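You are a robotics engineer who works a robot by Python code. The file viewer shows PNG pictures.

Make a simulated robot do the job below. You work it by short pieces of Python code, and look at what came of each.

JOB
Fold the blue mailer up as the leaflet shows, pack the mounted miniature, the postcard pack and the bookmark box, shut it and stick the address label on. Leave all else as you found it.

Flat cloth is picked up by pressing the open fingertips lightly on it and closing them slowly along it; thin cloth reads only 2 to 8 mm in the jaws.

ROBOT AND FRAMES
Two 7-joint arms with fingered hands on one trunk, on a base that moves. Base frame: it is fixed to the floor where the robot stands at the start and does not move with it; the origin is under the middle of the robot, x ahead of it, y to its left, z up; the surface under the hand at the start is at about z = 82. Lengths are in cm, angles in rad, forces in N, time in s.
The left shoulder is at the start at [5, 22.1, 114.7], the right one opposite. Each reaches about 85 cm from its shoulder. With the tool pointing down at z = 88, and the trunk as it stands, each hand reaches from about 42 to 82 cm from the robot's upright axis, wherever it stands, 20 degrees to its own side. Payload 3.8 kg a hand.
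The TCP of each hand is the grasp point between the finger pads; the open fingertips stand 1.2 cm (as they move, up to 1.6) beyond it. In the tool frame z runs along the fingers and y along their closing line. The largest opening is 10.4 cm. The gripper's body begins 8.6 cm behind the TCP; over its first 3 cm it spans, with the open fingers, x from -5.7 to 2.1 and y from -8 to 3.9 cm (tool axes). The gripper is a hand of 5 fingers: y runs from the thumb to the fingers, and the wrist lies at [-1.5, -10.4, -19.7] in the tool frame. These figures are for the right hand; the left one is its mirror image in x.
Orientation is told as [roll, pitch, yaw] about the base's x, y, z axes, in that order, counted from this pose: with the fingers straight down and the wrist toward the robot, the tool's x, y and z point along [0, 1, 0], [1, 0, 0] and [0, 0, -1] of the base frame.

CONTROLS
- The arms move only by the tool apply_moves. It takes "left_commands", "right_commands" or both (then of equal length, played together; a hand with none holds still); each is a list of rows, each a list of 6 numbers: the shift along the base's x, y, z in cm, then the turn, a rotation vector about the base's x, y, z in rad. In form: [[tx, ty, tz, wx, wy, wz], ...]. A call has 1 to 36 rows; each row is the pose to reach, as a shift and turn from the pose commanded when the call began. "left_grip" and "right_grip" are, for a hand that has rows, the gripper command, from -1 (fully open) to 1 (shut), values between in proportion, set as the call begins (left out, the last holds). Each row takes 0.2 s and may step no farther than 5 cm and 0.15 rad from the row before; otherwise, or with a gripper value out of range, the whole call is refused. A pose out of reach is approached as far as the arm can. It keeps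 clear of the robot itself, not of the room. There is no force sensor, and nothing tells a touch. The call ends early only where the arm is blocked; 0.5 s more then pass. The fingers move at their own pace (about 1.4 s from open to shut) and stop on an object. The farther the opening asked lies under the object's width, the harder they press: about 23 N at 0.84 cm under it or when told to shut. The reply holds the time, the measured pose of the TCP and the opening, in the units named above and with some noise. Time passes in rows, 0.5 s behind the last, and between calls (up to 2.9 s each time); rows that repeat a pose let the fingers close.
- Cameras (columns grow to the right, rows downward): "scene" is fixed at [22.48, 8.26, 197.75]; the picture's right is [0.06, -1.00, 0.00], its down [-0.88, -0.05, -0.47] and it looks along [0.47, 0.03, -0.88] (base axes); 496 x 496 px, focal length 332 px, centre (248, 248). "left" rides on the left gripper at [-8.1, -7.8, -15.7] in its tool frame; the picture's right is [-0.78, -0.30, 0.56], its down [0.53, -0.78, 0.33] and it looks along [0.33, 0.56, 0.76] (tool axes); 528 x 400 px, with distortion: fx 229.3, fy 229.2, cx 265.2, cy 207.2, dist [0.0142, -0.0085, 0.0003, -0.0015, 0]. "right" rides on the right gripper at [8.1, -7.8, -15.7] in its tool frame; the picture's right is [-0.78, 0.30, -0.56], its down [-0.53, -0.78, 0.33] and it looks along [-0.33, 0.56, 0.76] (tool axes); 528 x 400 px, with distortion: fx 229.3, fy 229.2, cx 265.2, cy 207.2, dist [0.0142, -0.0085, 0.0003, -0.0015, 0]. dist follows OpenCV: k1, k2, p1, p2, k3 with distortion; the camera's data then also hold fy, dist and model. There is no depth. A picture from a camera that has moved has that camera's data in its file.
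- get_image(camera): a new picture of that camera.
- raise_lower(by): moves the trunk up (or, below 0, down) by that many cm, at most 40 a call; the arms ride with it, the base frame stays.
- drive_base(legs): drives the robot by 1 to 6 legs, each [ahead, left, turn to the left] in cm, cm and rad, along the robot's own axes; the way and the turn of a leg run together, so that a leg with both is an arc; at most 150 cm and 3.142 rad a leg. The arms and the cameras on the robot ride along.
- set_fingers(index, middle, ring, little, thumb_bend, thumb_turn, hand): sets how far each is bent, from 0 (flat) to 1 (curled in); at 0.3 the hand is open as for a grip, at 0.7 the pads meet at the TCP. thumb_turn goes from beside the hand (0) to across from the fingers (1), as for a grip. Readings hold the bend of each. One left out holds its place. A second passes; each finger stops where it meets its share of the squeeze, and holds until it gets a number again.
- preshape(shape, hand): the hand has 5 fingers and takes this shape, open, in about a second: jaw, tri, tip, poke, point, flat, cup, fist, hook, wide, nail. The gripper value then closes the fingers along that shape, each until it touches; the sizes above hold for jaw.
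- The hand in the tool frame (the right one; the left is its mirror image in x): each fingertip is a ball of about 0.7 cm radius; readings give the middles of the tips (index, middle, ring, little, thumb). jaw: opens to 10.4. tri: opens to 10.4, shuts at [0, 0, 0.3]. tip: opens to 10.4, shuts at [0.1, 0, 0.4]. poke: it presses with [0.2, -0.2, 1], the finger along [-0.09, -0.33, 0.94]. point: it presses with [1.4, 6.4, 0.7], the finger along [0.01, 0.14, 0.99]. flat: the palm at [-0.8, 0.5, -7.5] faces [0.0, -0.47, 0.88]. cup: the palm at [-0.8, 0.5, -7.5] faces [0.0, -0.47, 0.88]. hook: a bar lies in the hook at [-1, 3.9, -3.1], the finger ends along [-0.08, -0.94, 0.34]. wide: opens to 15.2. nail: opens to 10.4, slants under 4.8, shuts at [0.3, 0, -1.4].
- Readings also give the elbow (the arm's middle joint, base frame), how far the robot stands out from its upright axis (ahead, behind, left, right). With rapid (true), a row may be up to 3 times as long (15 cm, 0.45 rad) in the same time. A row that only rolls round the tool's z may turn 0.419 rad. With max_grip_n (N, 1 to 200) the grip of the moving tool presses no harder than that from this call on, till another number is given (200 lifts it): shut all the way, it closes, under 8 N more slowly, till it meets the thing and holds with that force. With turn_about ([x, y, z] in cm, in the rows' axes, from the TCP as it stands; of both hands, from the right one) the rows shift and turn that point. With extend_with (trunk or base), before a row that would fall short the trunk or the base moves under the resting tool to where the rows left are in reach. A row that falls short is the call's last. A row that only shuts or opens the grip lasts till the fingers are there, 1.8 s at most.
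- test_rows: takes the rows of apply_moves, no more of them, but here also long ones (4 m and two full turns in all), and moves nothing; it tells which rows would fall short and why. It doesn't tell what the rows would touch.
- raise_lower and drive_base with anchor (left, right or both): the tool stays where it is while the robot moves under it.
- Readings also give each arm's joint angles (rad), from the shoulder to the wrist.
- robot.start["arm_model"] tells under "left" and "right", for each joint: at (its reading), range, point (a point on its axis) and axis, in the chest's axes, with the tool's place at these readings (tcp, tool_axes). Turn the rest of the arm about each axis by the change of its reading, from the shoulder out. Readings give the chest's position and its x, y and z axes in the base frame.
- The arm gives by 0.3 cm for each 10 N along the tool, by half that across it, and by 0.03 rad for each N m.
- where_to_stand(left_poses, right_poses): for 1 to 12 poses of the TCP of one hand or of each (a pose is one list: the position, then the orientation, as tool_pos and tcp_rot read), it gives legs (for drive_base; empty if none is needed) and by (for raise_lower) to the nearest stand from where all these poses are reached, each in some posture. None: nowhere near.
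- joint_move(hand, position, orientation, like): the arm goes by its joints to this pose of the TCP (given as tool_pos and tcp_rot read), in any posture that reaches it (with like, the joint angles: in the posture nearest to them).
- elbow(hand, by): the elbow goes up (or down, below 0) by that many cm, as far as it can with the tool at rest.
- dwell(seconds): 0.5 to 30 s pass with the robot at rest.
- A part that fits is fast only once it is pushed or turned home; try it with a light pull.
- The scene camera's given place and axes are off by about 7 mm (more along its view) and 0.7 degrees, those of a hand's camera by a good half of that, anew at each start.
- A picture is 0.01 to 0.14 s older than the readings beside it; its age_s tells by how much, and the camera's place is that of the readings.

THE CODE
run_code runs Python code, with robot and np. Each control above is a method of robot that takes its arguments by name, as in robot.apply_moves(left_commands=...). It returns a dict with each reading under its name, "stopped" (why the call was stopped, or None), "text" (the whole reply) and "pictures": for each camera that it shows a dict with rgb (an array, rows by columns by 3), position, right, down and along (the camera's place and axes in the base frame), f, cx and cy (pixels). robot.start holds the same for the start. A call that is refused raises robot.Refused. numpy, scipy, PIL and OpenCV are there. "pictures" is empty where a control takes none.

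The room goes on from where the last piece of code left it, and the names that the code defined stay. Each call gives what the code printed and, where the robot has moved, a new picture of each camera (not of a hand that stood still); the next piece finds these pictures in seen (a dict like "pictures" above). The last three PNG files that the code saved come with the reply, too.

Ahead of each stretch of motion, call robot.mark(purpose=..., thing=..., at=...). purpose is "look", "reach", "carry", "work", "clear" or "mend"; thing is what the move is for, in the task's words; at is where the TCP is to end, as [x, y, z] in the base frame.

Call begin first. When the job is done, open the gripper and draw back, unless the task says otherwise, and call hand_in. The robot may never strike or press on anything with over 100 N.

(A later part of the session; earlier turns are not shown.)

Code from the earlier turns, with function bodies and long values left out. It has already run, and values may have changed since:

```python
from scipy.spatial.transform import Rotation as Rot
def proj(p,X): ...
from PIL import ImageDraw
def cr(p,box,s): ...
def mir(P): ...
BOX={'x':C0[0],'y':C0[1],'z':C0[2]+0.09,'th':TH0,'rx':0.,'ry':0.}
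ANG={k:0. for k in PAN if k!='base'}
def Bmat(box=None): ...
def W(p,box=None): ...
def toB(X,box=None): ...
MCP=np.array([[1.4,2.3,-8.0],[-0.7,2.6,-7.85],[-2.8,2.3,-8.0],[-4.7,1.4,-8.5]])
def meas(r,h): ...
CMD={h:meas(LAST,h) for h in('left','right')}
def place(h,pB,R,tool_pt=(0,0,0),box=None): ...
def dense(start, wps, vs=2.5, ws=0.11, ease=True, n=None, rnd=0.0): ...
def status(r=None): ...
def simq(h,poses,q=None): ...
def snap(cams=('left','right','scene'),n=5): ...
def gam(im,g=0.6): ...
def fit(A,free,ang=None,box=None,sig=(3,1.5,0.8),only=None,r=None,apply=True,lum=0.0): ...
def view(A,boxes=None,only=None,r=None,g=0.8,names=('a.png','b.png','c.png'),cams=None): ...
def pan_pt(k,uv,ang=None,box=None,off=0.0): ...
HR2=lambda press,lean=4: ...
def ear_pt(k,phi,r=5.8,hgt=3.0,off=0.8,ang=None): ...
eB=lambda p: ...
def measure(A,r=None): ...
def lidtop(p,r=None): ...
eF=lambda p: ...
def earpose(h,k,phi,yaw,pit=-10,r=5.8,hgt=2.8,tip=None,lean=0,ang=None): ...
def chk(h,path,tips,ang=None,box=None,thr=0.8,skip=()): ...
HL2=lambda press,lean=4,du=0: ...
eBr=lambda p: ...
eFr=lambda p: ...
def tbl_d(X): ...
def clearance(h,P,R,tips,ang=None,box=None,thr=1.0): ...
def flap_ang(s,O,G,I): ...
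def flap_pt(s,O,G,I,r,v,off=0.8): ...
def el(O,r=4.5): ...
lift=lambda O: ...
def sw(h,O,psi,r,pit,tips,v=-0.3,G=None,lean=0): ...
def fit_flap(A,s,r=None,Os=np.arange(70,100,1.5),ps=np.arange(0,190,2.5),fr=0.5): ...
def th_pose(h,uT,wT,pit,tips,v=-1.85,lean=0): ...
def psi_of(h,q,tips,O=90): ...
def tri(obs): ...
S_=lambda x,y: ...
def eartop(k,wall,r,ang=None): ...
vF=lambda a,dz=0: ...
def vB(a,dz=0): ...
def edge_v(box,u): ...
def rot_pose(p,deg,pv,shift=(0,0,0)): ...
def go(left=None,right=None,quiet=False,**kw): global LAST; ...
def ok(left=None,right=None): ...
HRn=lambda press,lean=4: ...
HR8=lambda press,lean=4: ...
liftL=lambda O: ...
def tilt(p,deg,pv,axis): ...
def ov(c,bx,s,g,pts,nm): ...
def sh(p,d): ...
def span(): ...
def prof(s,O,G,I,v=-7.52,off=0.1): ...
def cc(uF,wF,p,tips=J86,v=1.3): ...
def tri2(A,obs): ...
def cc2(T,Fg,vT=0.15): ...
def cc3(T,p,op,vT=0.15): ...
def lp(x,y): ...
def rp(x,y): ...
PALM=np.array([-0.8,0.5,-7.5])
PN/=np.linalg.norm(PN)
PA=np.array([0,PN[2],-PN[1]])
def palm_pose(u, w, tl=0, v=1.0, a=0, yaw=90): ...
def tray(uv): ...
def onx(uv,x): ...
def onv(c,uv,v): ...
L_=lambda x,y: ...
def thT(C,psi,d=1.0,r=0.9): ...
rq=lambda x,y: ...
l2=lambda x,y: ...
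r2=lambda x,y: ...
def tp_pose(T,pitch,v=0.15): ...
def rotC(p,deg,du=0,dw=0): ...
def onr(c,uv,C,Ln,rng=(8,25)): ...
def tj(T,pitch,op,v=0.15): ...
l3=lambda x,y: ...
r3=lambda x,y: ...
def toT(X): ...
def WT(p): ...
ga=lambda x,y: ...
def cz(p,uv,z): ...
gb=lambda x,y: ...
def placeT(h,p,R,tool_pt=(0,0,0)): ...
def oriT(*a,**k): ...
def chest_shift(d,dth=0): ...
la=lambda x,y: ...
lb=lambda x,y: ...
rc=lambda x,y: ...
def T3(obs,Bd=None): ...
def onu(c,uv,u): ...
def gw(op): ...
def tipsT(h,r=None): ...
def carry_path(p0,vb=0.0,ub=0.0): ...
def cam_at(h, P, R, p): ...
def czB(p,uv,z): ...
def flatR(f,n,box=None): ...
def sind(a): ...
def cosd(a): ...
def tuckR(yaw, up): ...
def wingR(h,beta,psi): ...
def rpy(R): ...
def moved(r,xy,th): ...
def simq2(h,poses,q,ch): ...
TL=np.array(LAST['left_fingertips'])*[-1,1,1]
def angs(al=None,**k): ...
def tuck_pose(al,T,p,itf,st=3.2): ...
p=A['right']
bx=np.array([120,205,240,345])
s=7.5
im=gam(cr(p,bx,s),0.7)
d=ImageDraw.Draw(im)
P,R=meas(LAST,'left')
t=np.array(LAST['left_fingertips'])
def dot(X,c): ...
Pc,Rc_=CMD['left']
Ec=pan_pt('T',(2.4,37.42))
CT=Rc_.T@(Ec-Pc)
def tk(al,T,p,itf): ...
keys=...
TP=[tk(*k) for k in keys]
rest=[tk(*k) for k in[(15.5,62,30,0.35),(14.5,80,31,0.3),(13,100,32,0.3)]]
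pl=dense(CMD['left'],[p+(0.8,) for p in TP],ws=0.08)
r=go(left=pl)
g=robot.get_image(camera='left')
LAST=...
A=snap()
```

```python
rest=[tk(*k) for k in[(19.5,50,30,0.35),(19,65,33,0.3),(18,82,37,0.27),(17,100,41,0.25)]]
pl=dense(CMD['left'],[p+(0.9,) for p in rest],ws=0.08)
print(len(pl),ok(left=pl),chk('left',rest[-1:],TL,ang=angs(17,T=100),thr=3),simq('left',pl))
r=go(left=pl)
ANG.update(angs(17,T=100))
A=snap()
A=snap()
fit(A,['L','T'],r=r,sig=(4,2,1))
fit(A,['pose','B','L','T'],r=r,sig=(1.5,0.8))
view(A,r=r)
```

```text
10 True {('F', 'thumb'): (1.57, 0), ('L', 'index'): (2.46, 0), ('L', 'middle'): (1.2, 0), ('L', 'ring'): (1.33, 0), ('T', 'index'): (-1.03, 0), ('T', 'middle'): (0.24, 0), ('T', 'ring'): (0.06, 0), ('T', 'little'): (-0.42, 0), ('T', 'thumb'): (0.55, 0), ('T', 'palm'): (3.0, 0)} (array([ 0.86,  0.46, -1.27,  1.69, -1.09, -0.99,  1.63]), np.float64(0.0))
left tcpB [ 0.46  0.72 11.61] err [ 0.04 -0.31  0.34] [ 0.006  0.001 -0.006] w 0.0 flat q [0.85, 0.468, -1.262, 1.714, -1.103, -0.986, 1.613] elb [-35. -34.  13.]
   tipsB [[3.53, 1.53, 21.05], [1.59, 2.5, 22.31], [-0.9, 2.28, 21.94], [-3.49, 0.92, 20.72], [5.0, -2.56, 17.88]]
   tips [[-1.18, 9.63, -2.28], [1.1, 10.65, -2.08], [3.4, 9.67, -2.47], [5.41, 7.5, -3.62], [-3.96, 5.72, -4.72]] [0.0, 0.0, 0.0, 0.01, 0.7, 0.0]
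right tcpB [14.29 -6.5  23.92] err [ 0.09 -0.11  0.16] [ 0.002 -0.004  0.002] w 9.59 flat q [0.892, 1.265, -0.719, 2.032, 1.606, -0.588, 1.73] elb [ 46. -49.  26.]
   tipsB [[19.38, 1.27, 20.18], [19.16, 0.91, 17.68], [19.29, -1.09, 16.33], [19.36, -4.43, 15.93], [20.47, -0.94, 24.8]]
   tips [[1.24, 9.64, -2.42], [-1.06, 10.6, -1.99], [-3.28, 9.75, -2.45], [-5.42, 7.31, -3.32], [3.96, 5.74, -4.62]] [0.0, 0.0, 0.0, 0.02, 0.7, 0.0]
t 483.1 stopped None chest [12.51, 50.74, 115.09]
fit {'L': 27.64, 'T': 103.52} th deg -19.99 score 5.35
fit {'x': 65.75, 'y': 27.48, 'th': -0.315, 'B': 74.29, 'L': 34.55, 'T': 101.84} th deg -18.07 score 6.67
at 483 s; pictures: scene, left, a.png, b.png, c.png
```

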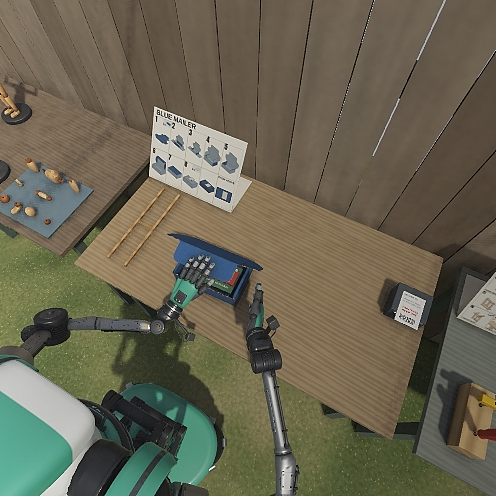

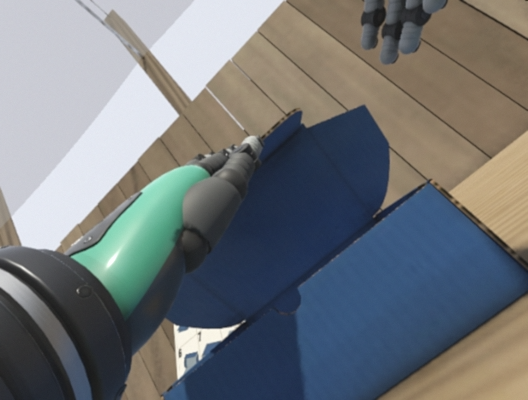

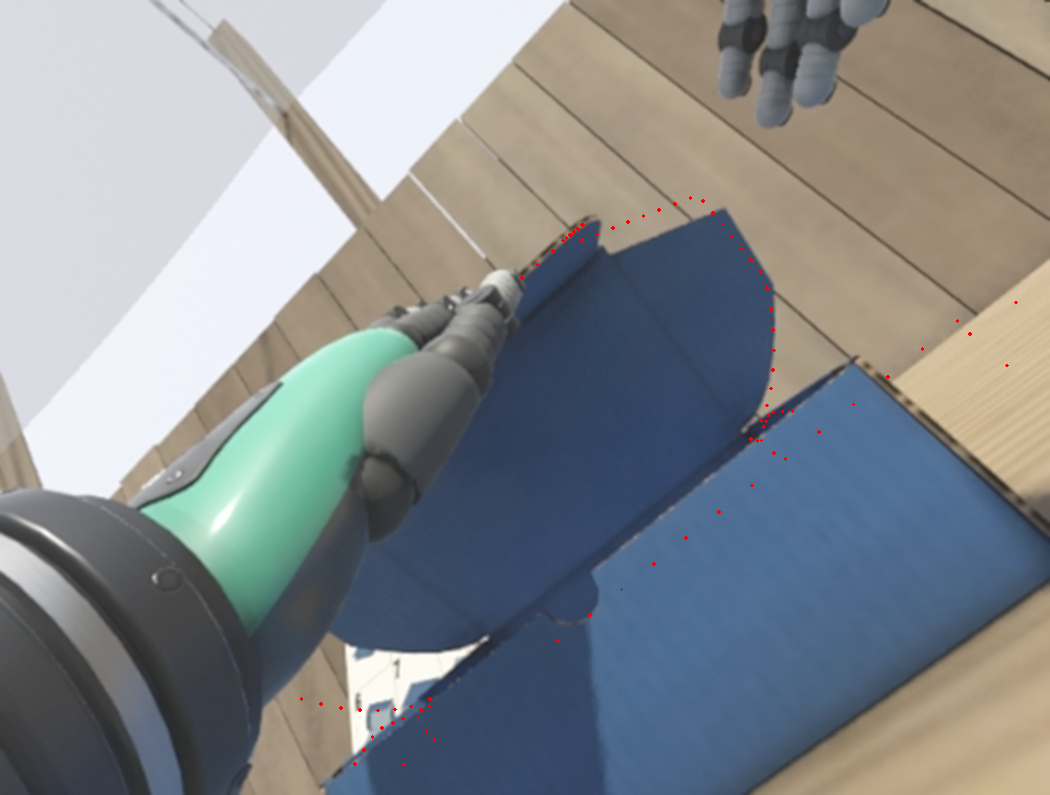

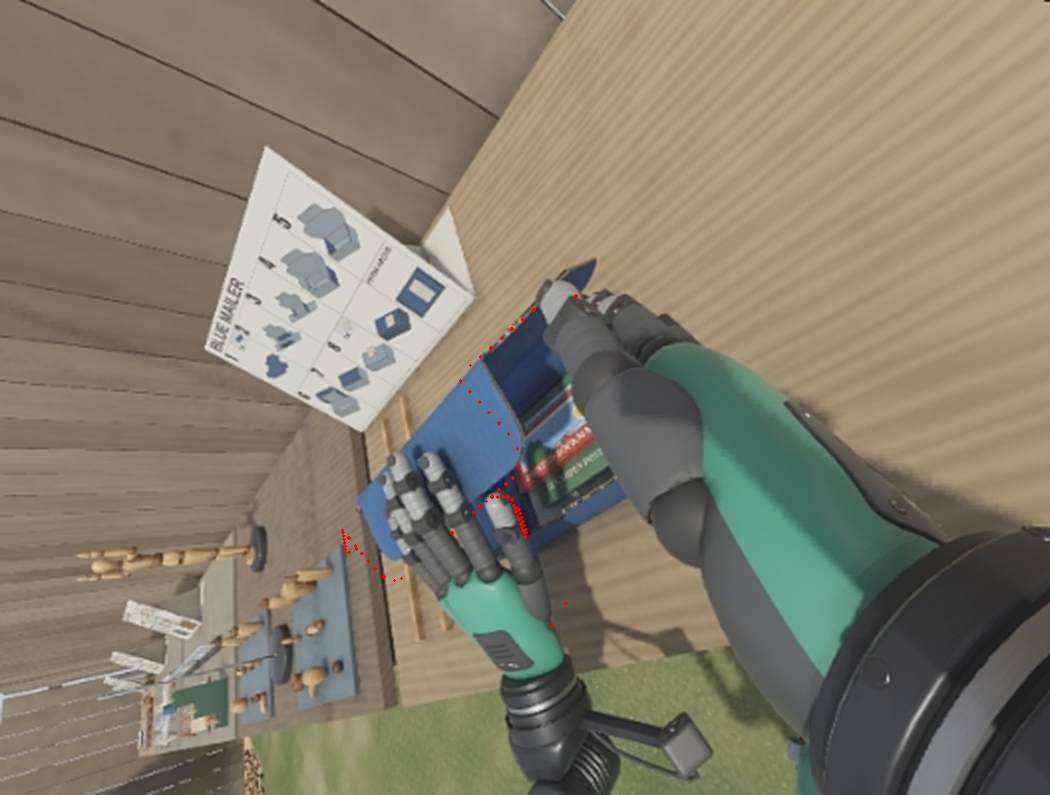

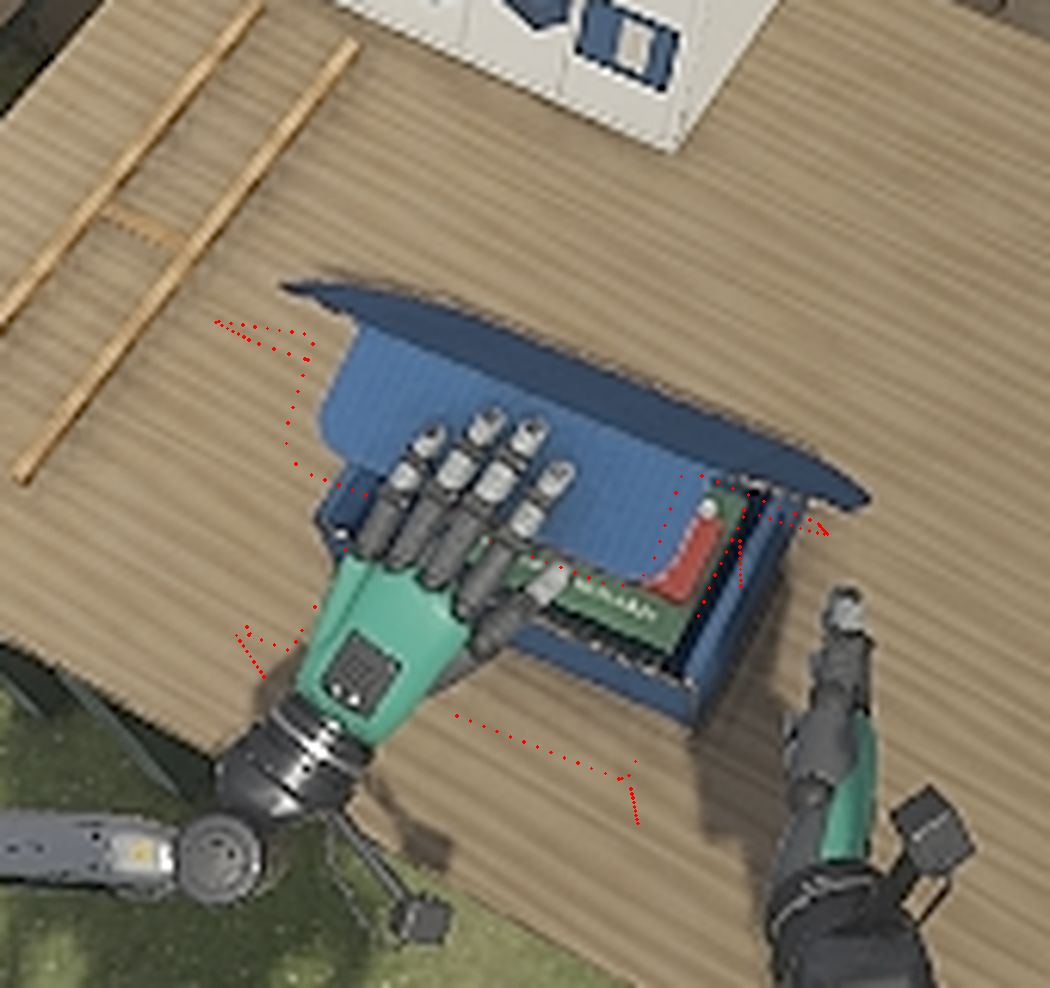

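```python
BOX.update({'x':66.5,'y':26.47,'th':-0.349}); B0=dict(BOX)
res=[]
for dv in(5,7):
  for al,T in((38,72),(45,65)):
    b=dict(B0); P_=W([0,dv,0],B0); b['x'],b['y']=P_[0],P_[1]
    ANG['B']=82; a_,b_=fit(A,['pose','L','T'],ang=angs(al,T=T),box=b,r=LAST,sig=(4,2,1),apply=False); res.append((a_,b_))
a_,b_=res[-1]
ANG.update(a_); BOX.update(b_)
fit(A,['pose','B','L','T'],r=LAST,sig=(1.5,0.8))
print(toB(W([0,0,0]),) if False else (Bmat(B0).T@(W([0,0,0])-W([0,0,0],B0))).round(2),toT(W([0,0,0])))
view(A,r=LAST)
print(toB(pan_pt('T',(2.4,37.42))),toB(CMD['left'][0]+CMD['left'][1]@CT))
```

```text
fit {'x': 71.83, 'y': 24.53, 'th': -0.385, 'L': 42.85, 'T': 81.87} th deg -22.04 score 14.15
fit {'x': 71.82, 'y': 24.5, 'th': -0.385, 'L': 42.97, 'T': 67.47} th deg -22.09 score 15.18
fit {'x': 71.83, 'y': 24.53, 'th': -0.385, 'L': 42.86, 'T': 81.85} th deg -22.04 score 14.15
fit {'x': 71.84, 'y': 24.48, 'th': -0.385, 'L': 43.12, 'T': 67.18} th deg -22.03 score 15.18
fit {'x': 71.97, 'y': 24.37, 'th': -0.382, 'B': 85.6, 'L': 38.47, 'T': 69.94} th deg -21.91 score 15.77
[0.1  5.86 0.  ] [-8.306 21.318  0.1  ]
[ 2.4   -7.005 18.32 ] [ 2.54  -7.035 18.424]
at 483 s; pictures: a.png, b.png, c.png
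```

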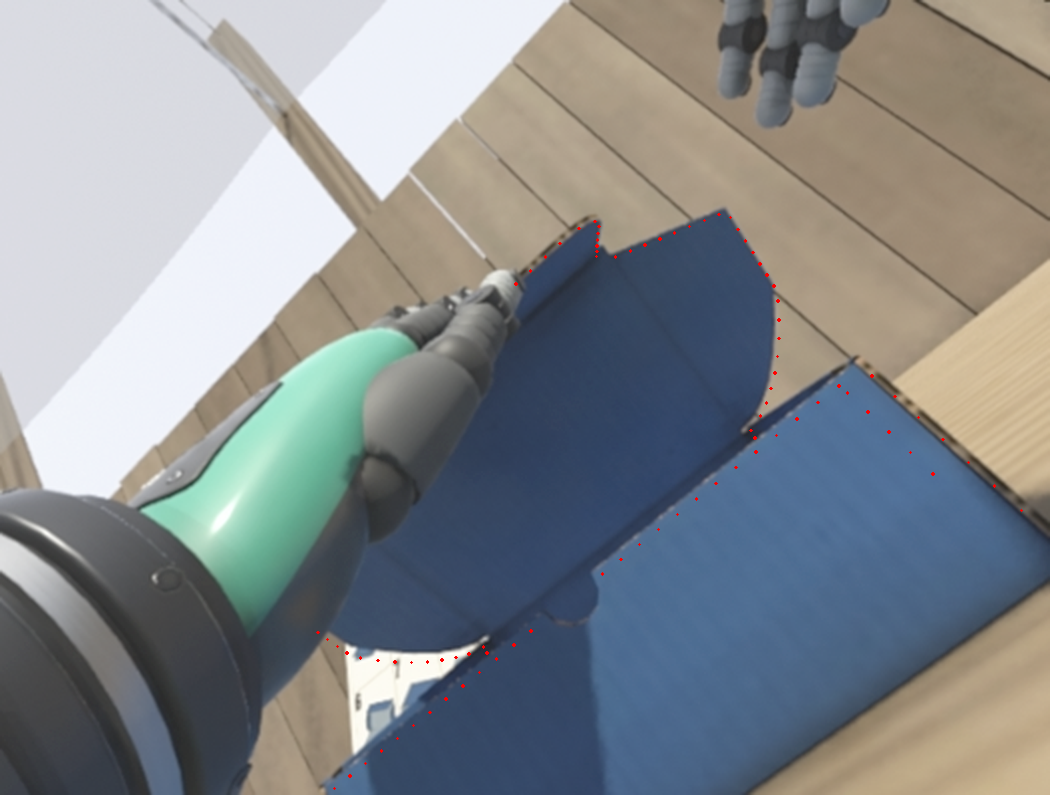

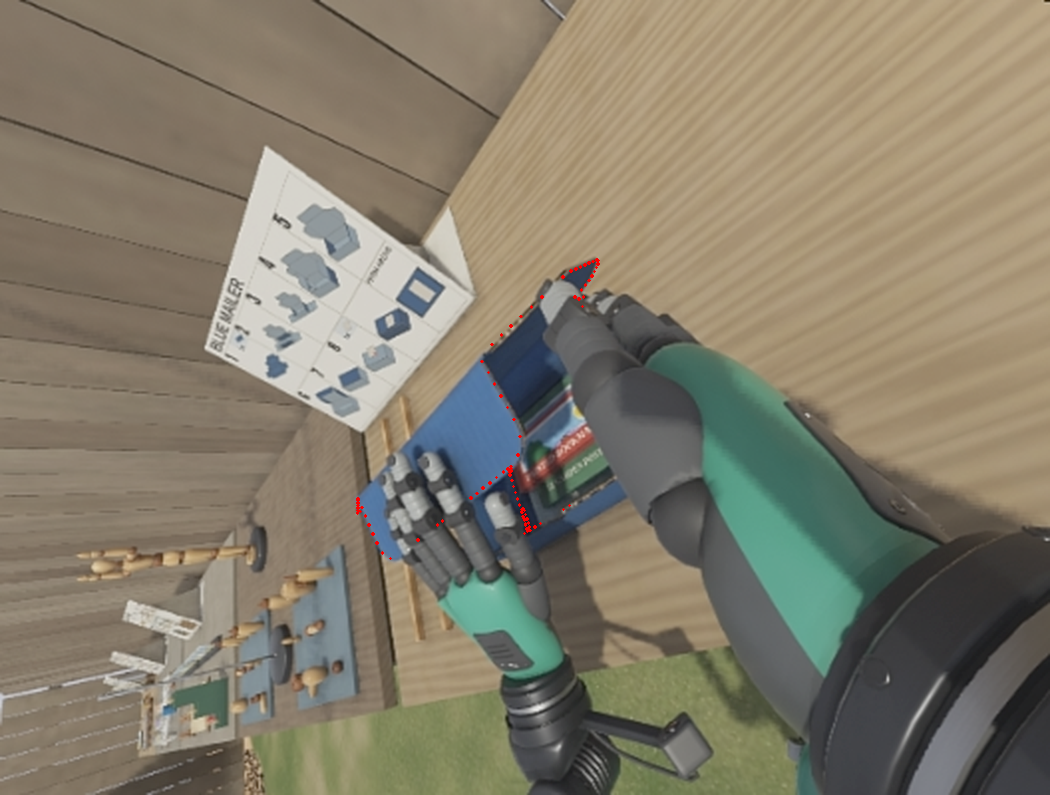

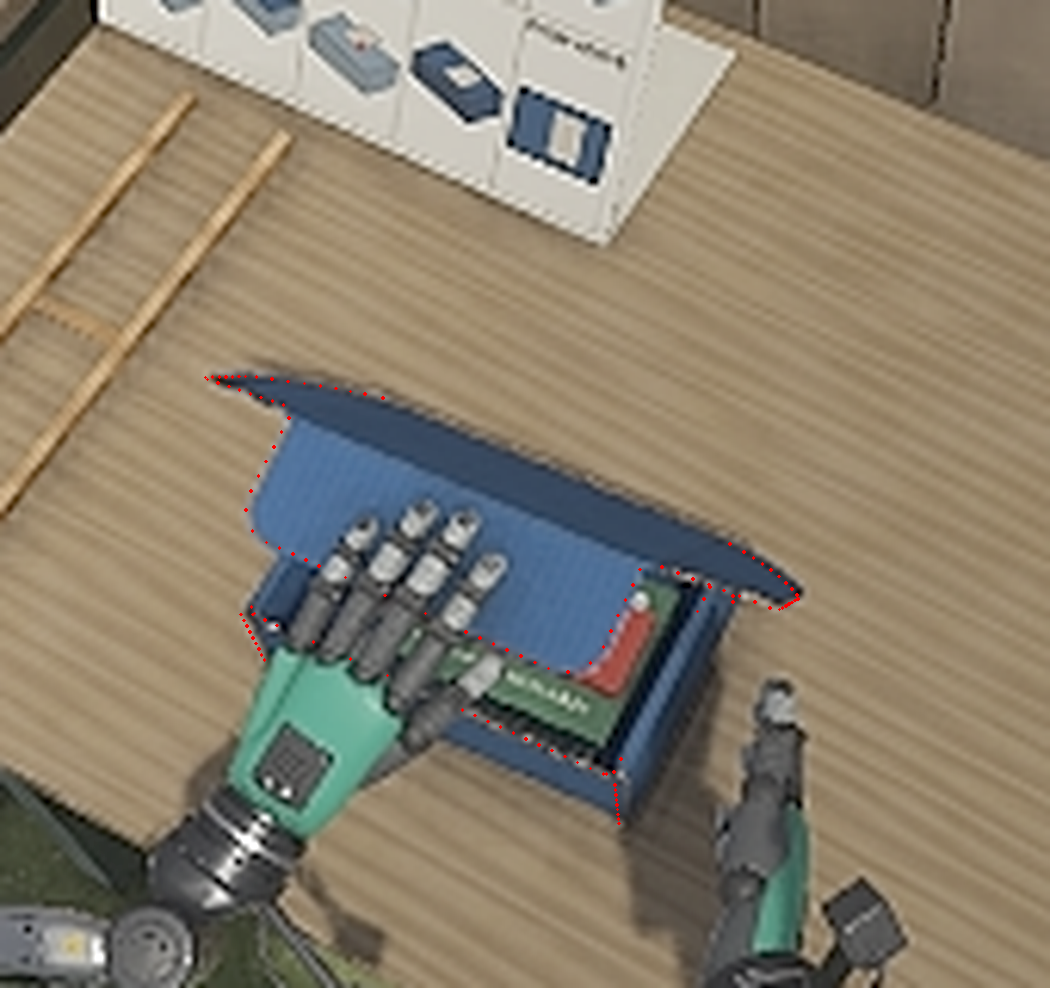

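```python
rel=[tk(*k) for k in[(29,62,38,0.0),(22,52,32,-0.1),(14,42,24,-0.3),(8,35,15,-1.0)]]
TL=np.array([[1.2,9.55,-2.35],[-1.1,10.62,-2.05],[-3.27,9.8,-2.4],[-5.45,7.4,-3.45],[4.0,5.7,-4.7]]); TR=TL.copy(); MID=TL[1]
a7=angs(7,T=35)
def wpose(h,m,beta,psi):
    s=1 if h=='right' else -1
    return place(h,(s*m[0],m[1],m[2]),wingR(h,beta,psi),MID)
Er=toB(pan_pt('Wr',(17.55,15.2+9.4),a7)); El=toB(pan_pt('Wl',(-17.55,15.2+9.4),a7)); print(Er,El)
Lw=wpose('left',(20.3,El[1]+2.7,El[2]-0.4),12,2); Rw_=wpose('right',(20.3,Er[1]+2.7,Er[2]-0.4),12,2)
def slerp(Ra,Rb,f): return Rot.from_rotvec(f*Rot.from_matrix(Rb@Ra.T).as_rotvec()).as_matrix()@Ra
m0=toB(rel[-1][0]+rel[-1][1]@(MID*[-1,1,1])); print(m0)
L=[p+(2.0,) for p in rel]+[place('left',(-7,m0[1]+0.3,m0[2]+1.3),slerp(rel[-1][1],Lw[1],0.15),MID),place('left',(-17,m0[1]+0.6,m0[2]-0.5),slerp(rel[-1][1],Lw[1],0.55),MID),place('left',(-21,8,21),slerp(rel[-1][1],Lw[1],0.92),MID),Lw]
pl=dense(CMD['left'],L,vs=3,ws=0.125)
pr=dense(CMD['right'],[place('right',(21,3,17),slerp(CMD['right'][1],Rw_[1],0.6),MID),Rw_],n=len(pl))
i0=10
print(len(pl),ok(left=pl,right=pr),chk('left',pl[i0:],TL,ang=a7,thr=1.5),chk('left',pl[i0:],TL,ang=angs(14,T=45),thr=0.5),chk('right',pr,TR,ang=a7,thr=1.5),chk('right',pr[:10],TR,thr=1.5))
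print([toB(p[0]+p[1]@(MID*[-1,1,1])).round(1).tolist() for p in pl])
print(simq('left',pl),simq('right',pr))
```

```text
[17.548  7.034 16.741] [-17.489   6.288  16.649]
[ 1.53   6.567 29.928]
22 True {} {} {} {}
[[1.5, -2.4, 22.7], [1.5, -1.5, 24.1], [1.5, -0.1, 25.7], [1.5, 1.6, 27.1], [1.5, 3.4, 28.3], [1.5, 5.4, 29.4], [0.0, 6.6, 30.2], [-3.6, 6.8, 30.8], [-7.1, 6.9, 31.2], [-9.0, 7.0, 31.1], [-10.9, 7.1, 31.0], [-12.7, 7.2, 30.7], [-14.4, 7.2, 30.3], [-16.0, 7.2, 29.8], [-17.3, 7.3, 28.9], [-18.3, 7.5, 27.4], [-19.2, 7.7, 25.8], [-19.9, 7.8, 24.2], [-20.5, 7.9, 22.6], [-21.0, 8.0, 21.0], [-20.6, 8.7, 17.9], [-20.3, 9.0, 16.2]]
(array([ 0.68,  0.71, -0.51,  1.74,  0.72, -0.47,  1.82]), np.float64(0.0)) (array([ 0.91,  0.83, -0.79,  1.61,  0.96, -0.32,  1.77]), np.float64(0.0))
at 483 s; pictures: scene
```

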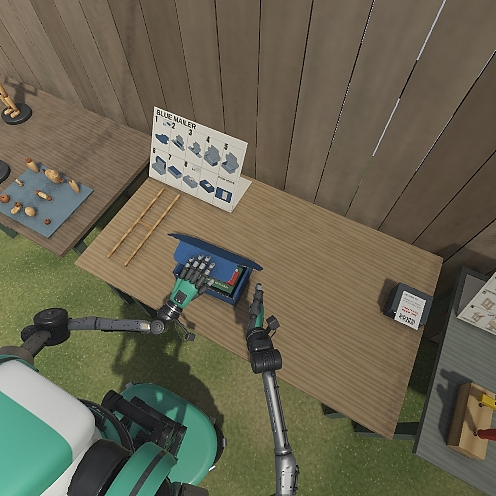

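```python
print(chk('left',pl[6:],TL,ang=angs(0,T=30),thr=0.5),chk('left',pl[6:],TL,ang=angs(5,T=30),thr=0.5))
robot.mark(purpose='reach',thing='mailer lid wings',at=Lw[0].tolist())
r=go(left=pl,right=pr)
A=snap(n=8)
ANG.update(angs(7,T=35))
fit(A,['L','T'],r=r,sig=(4,2,1))
fit(A,['pose','B','L','T','Wl','Wr'],r=r,sig=(1.5,0.8))
print('alpha',ANG['B']+ANG['L']-90)
view(A,r=r)
```

```text
{('T', 'index'): (0.16, 0), ('T', 'little'): (-0.22, 0)} {('T', 'index'): (0.22, 0), ('T', 'little'): (0.3, 0)}
left tcpB [-13.81   0.69  19.3 ] err [-0.02 -0.08  0.18] [-0.001 -0.003  0.002] w 9.61 flat q [0.663, 0.696, -0.485, 1.751, 0.717, -0.492, 1.808] elb [-41. -46.  14.]
   tipsB [[-20.29, 8.23, 18.88], [-20.37, 8.91, 16.39], [-20.28, 7.4, 14.36], [-20.35, 4.58, 12.91], [-20.48, 4.41, 22.64]]
   tips [[-1.19, 9.55, -2.52], [1.1, 10.65, -2.08], [3.4, 9.67, -2.47], [5.41, 7.5, -3.62], [-4.07, 5.58, -4.68]] [0.0, 0.0, 0.0, 0.01, 0.7, 0.0]
right tcpB [13.85  1.36 19.38] err [ 0.07 -0.15  0.16] [0.    0.001 0.001] w 9.59 flat q [0.902, 0.846, -0.791, 1.634, 0.963, -0.318, 1.778] elb [ 41. -47.  19.]
   tipsB [[20.26, 9.05, 19.01], [20.3, 9.6, 16.54], [20.33, 8.2, 14.57], [20.04, 5.23, 13.01], [20.53, 5.24, 22.59]]
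   tips [[1.24, 9.64, -2.42], [-1.06, 10.6, -1.99], [-3.28, 9.75, -2.45], [-5.42, 7.31, -3.32], [3.96, 5.74, -4.62]] [0.0, 0.0, 0.0, 0.03, 0.7, 0.0]
t 488.8 stopped None chest [12.74, 50.72, 115.22]
fit {'L': 16.09, 'T': 41.63} th deg -21.91 score 23.02
fit {'x': 71.83, 'y': 24.4, 'th': -0.39, 'B': 84.85, 'L': 17.29, 'T': 40.34, 'Wl': 7.68, 'Wr': -3.86} th deg -22.32 score 24.4
alpha 12.146124257960338
at 489 s; pictures: scene, right, left, a.png, b.png, c.png
```

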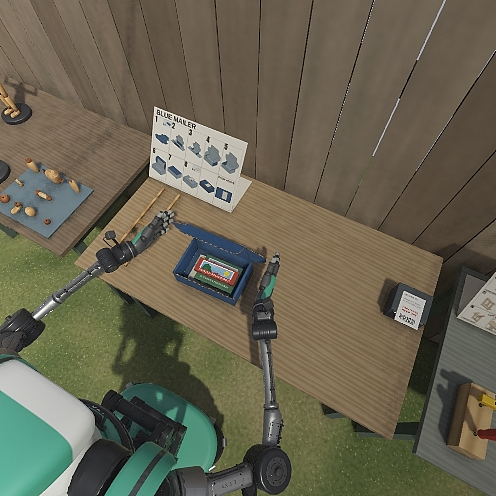

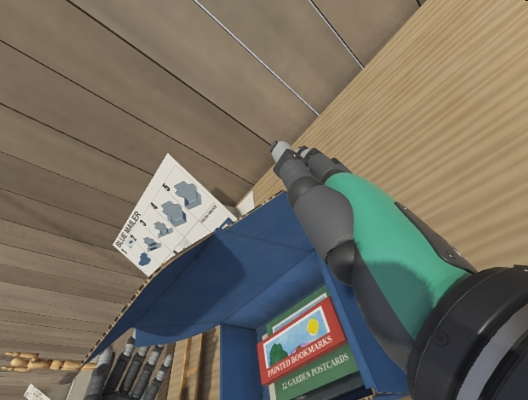

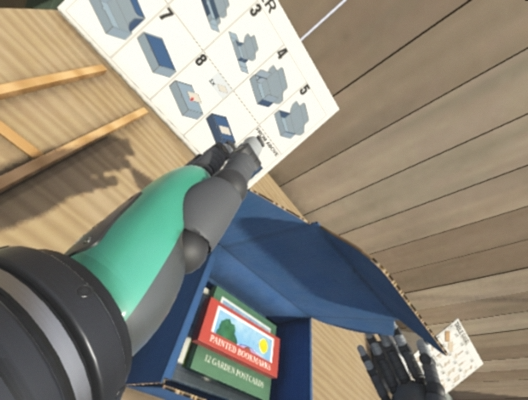

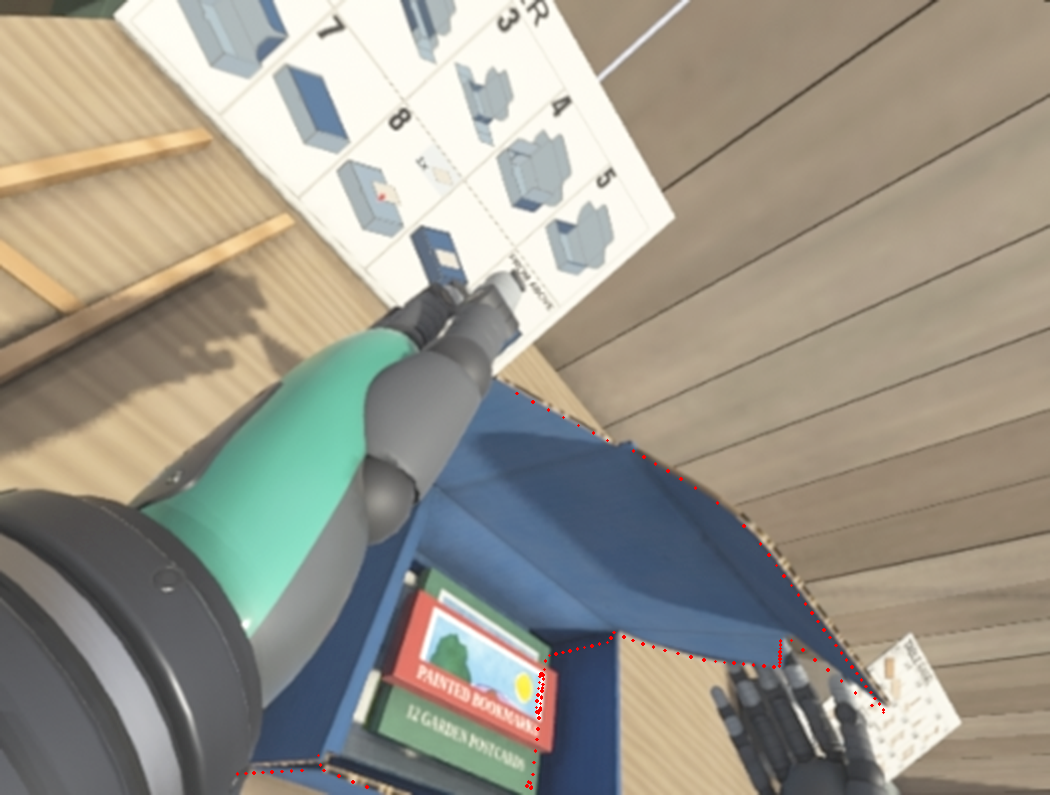

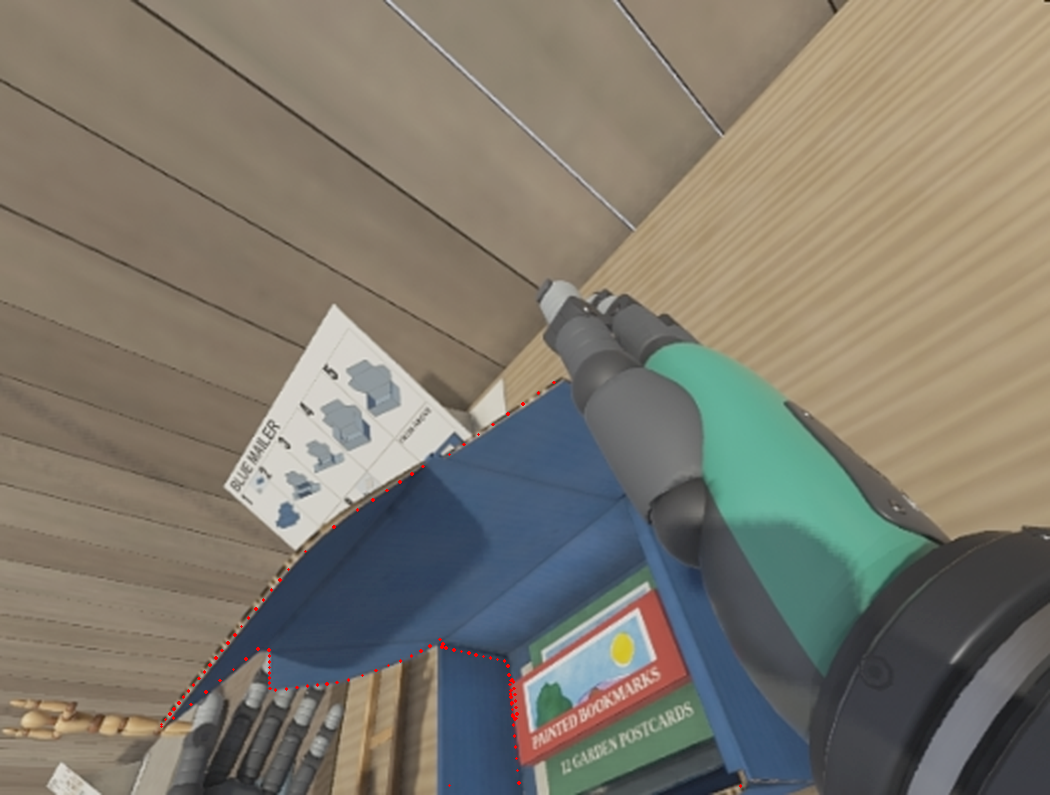

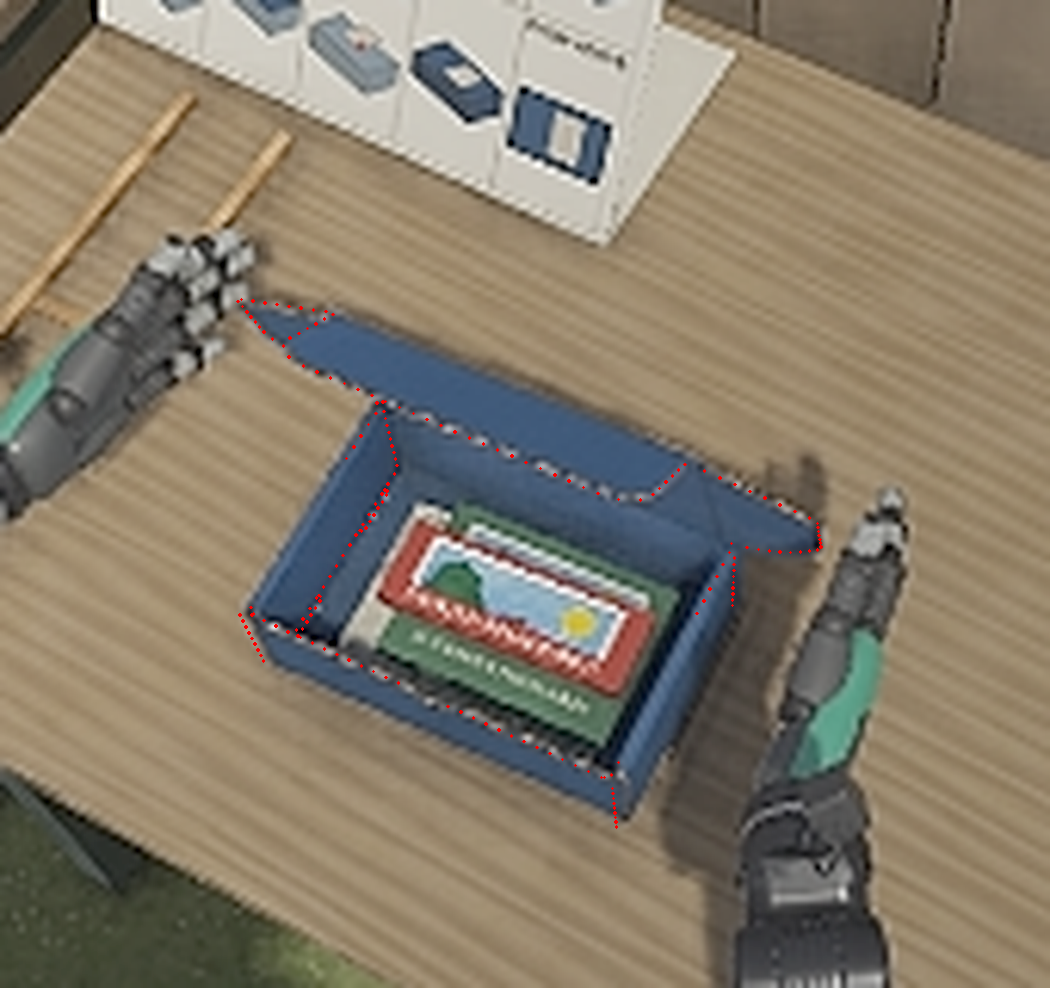

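```python
HC=10.2
def wing_mid(h,al,th,itf=0.45):
    s=1 if h=='right' else -1; k='Wr' if h=='right' else 'Wl'; a=angs(al,**{k:th})
    if th<=83.5:
        E=toB(pan_pt(k,(s*17.55,15.2+HC),a)); 
        return np.array([s*E[0]+0.52-itf,E[1]+2.6*cosd(12),E[2]-2.6*sind(12)])
    c=toB(pan_pt(k,(s*(11+4.03),15.2+HC-0.25),a)); n=np.array([sind(th),cosd(th)*cosd(al),cosd(th)*sind(al)])
    return np.array([s*c[0],c[1],c[2]])+(0.8-itf)*n
for th in(83,84): print(wing_mid('right',7,th))
al0=ANG['B']+ANG['L']-90
kl=[(al0,7.7,-0.4),(al0,7.7,0.3),(al0+1,13,0.65),(al0+2,21,0.6),(al0+1,30,0.5),(al0-1,40,0.45)]
kr=[(al0,-3,-0.4),(al0,-2,0.3),(al0+1,9,0.65),(al0+2,20,0.6),(al0+1,30,0.5),(al0-1,40,0.45)]
L=[wpose('left',wing_mid('left',*k),12,2) for k in kl]; Rr=[wpose('right',wing_mid('right',*k),12,2) for k in kr]
def sync(Ls,Rs,ns):
    pl=[];pr=[];a,b=CMD['left'],CMD['right']
    for l,r_,n in zip(Ls,Rs,ns):
        pl+=dense(a,[l],n=n,ease=False); pr+=dense(b,[r_],n=n,ease=False); a,b=l,r_
    return pl,pr
pl,pr=sync(L,Rr,[3,2,2,2,2,2])
print([wing_mid('right',*k).round(2).tolist() for k in kr])
print(len(pl),ok(left=pl,right=pr))
robot.mark(purpose='work',thing='mailer lid wings',at=wpose('right',wing_mid('right',7,98),12,12)[0].tolist())
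r=go(left=pl,right=pr)
A=snap();A=snap(n=8)
ANG.update(angs(al0-1,Wl=40,Wr=40))
fit(A,['pose','L','Wl','Wr'],r=r,sig=(4,2,1))
fit(A,['pose','B','L','T','Wl','Wr'],r=r,sig=(1.5,0.8))
print('alpha',ANG['B']+ANG['L']-90)
view(A,r=r)
```

```text
[11.868  3.266 16.211]
[11.769  3.264 16.812]
[[18.46, 9.15, 16.92], [17.77, 9.04, 16.9], [17.34, 7.64, 16.58], [17.07, 6.3, 16.22], [16.69, 5.45, 16.07], [16.09, 4.86, 16.07]]
13 True
left tcpB [-9.79 -3.52 19.15] err [-0.22 -0.16  0.2 ] [-0.003  0.005  0.01 ] w 9.61 flat q [0.529, 0.602, -0.422, 1.932, 0.492, -0.611, 1.913] elb [-39. -48.  11.]
   tipsB [[-16.33, 3.96, 18.77], [-16.44, 4.64, 16.28], [-16.01, 3.01, 14.32], [-16.41, 0.3, 12.81], [-16.47, 0.16, 22.54]]
   tips [[-1.19, 9.55, -2.52], [1.1, 10.65, -2.08], [3.36, 9.4, -2.22], [5.41, 7.5, -3.62], [-4.07, 5.58, -4.68]] [0.0, 0.0, 0.02, 0.01, 0.7, 0.0]
right tcpB [ 9.78 -3.48 19.15] err [ 0.21 -0.12  0.2 ] [-0.002 -0.008 -0.007] w 9.59 flat q [0.668, 0.785, -0.6, 1.885, 0.581, -0.48, 2.023] elb [ 40. -49.  15.]
   tipsB [[16.25, 4.16, 18.82], [16.32, 4.7, 16.35], [16.03, 3.3, 14.36], [16.06, 0.33, 12.83], [16.46, 0.36, 22.42]]
   tips [[1.24, 9.64, -2.42], [-1.06, 10.6, -1.99], [-3.3, 9.61, -2.15], [-5.42, 7.31, -3.32], [3.96, 5.74, -4.62]] [0.0, 0.0, 0.02, 0.02, 0.7, 0.0]
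t 491.8 stopped None chest [12.76, 50.7, 115.18]
fit {'x': 72.08, 'y': 24.24, 'th': -0.374, 'L': 18.21, 'Wl': 46.2, 'Wr': 48.84} th deg -21.42 score 24.61
fit {'x': 72.16, 'y': 24.31, 'th': -0.382, 'B': 85.47, 'L': 18.68, 'T': 39.17, 'Wl': 45.01, 'Wr': 44.6} th deg -21.91 score 25.18
alpha 14.149517354410918
at 492 s; pictures: scene, right, left, a.png, b.png, c.png
```

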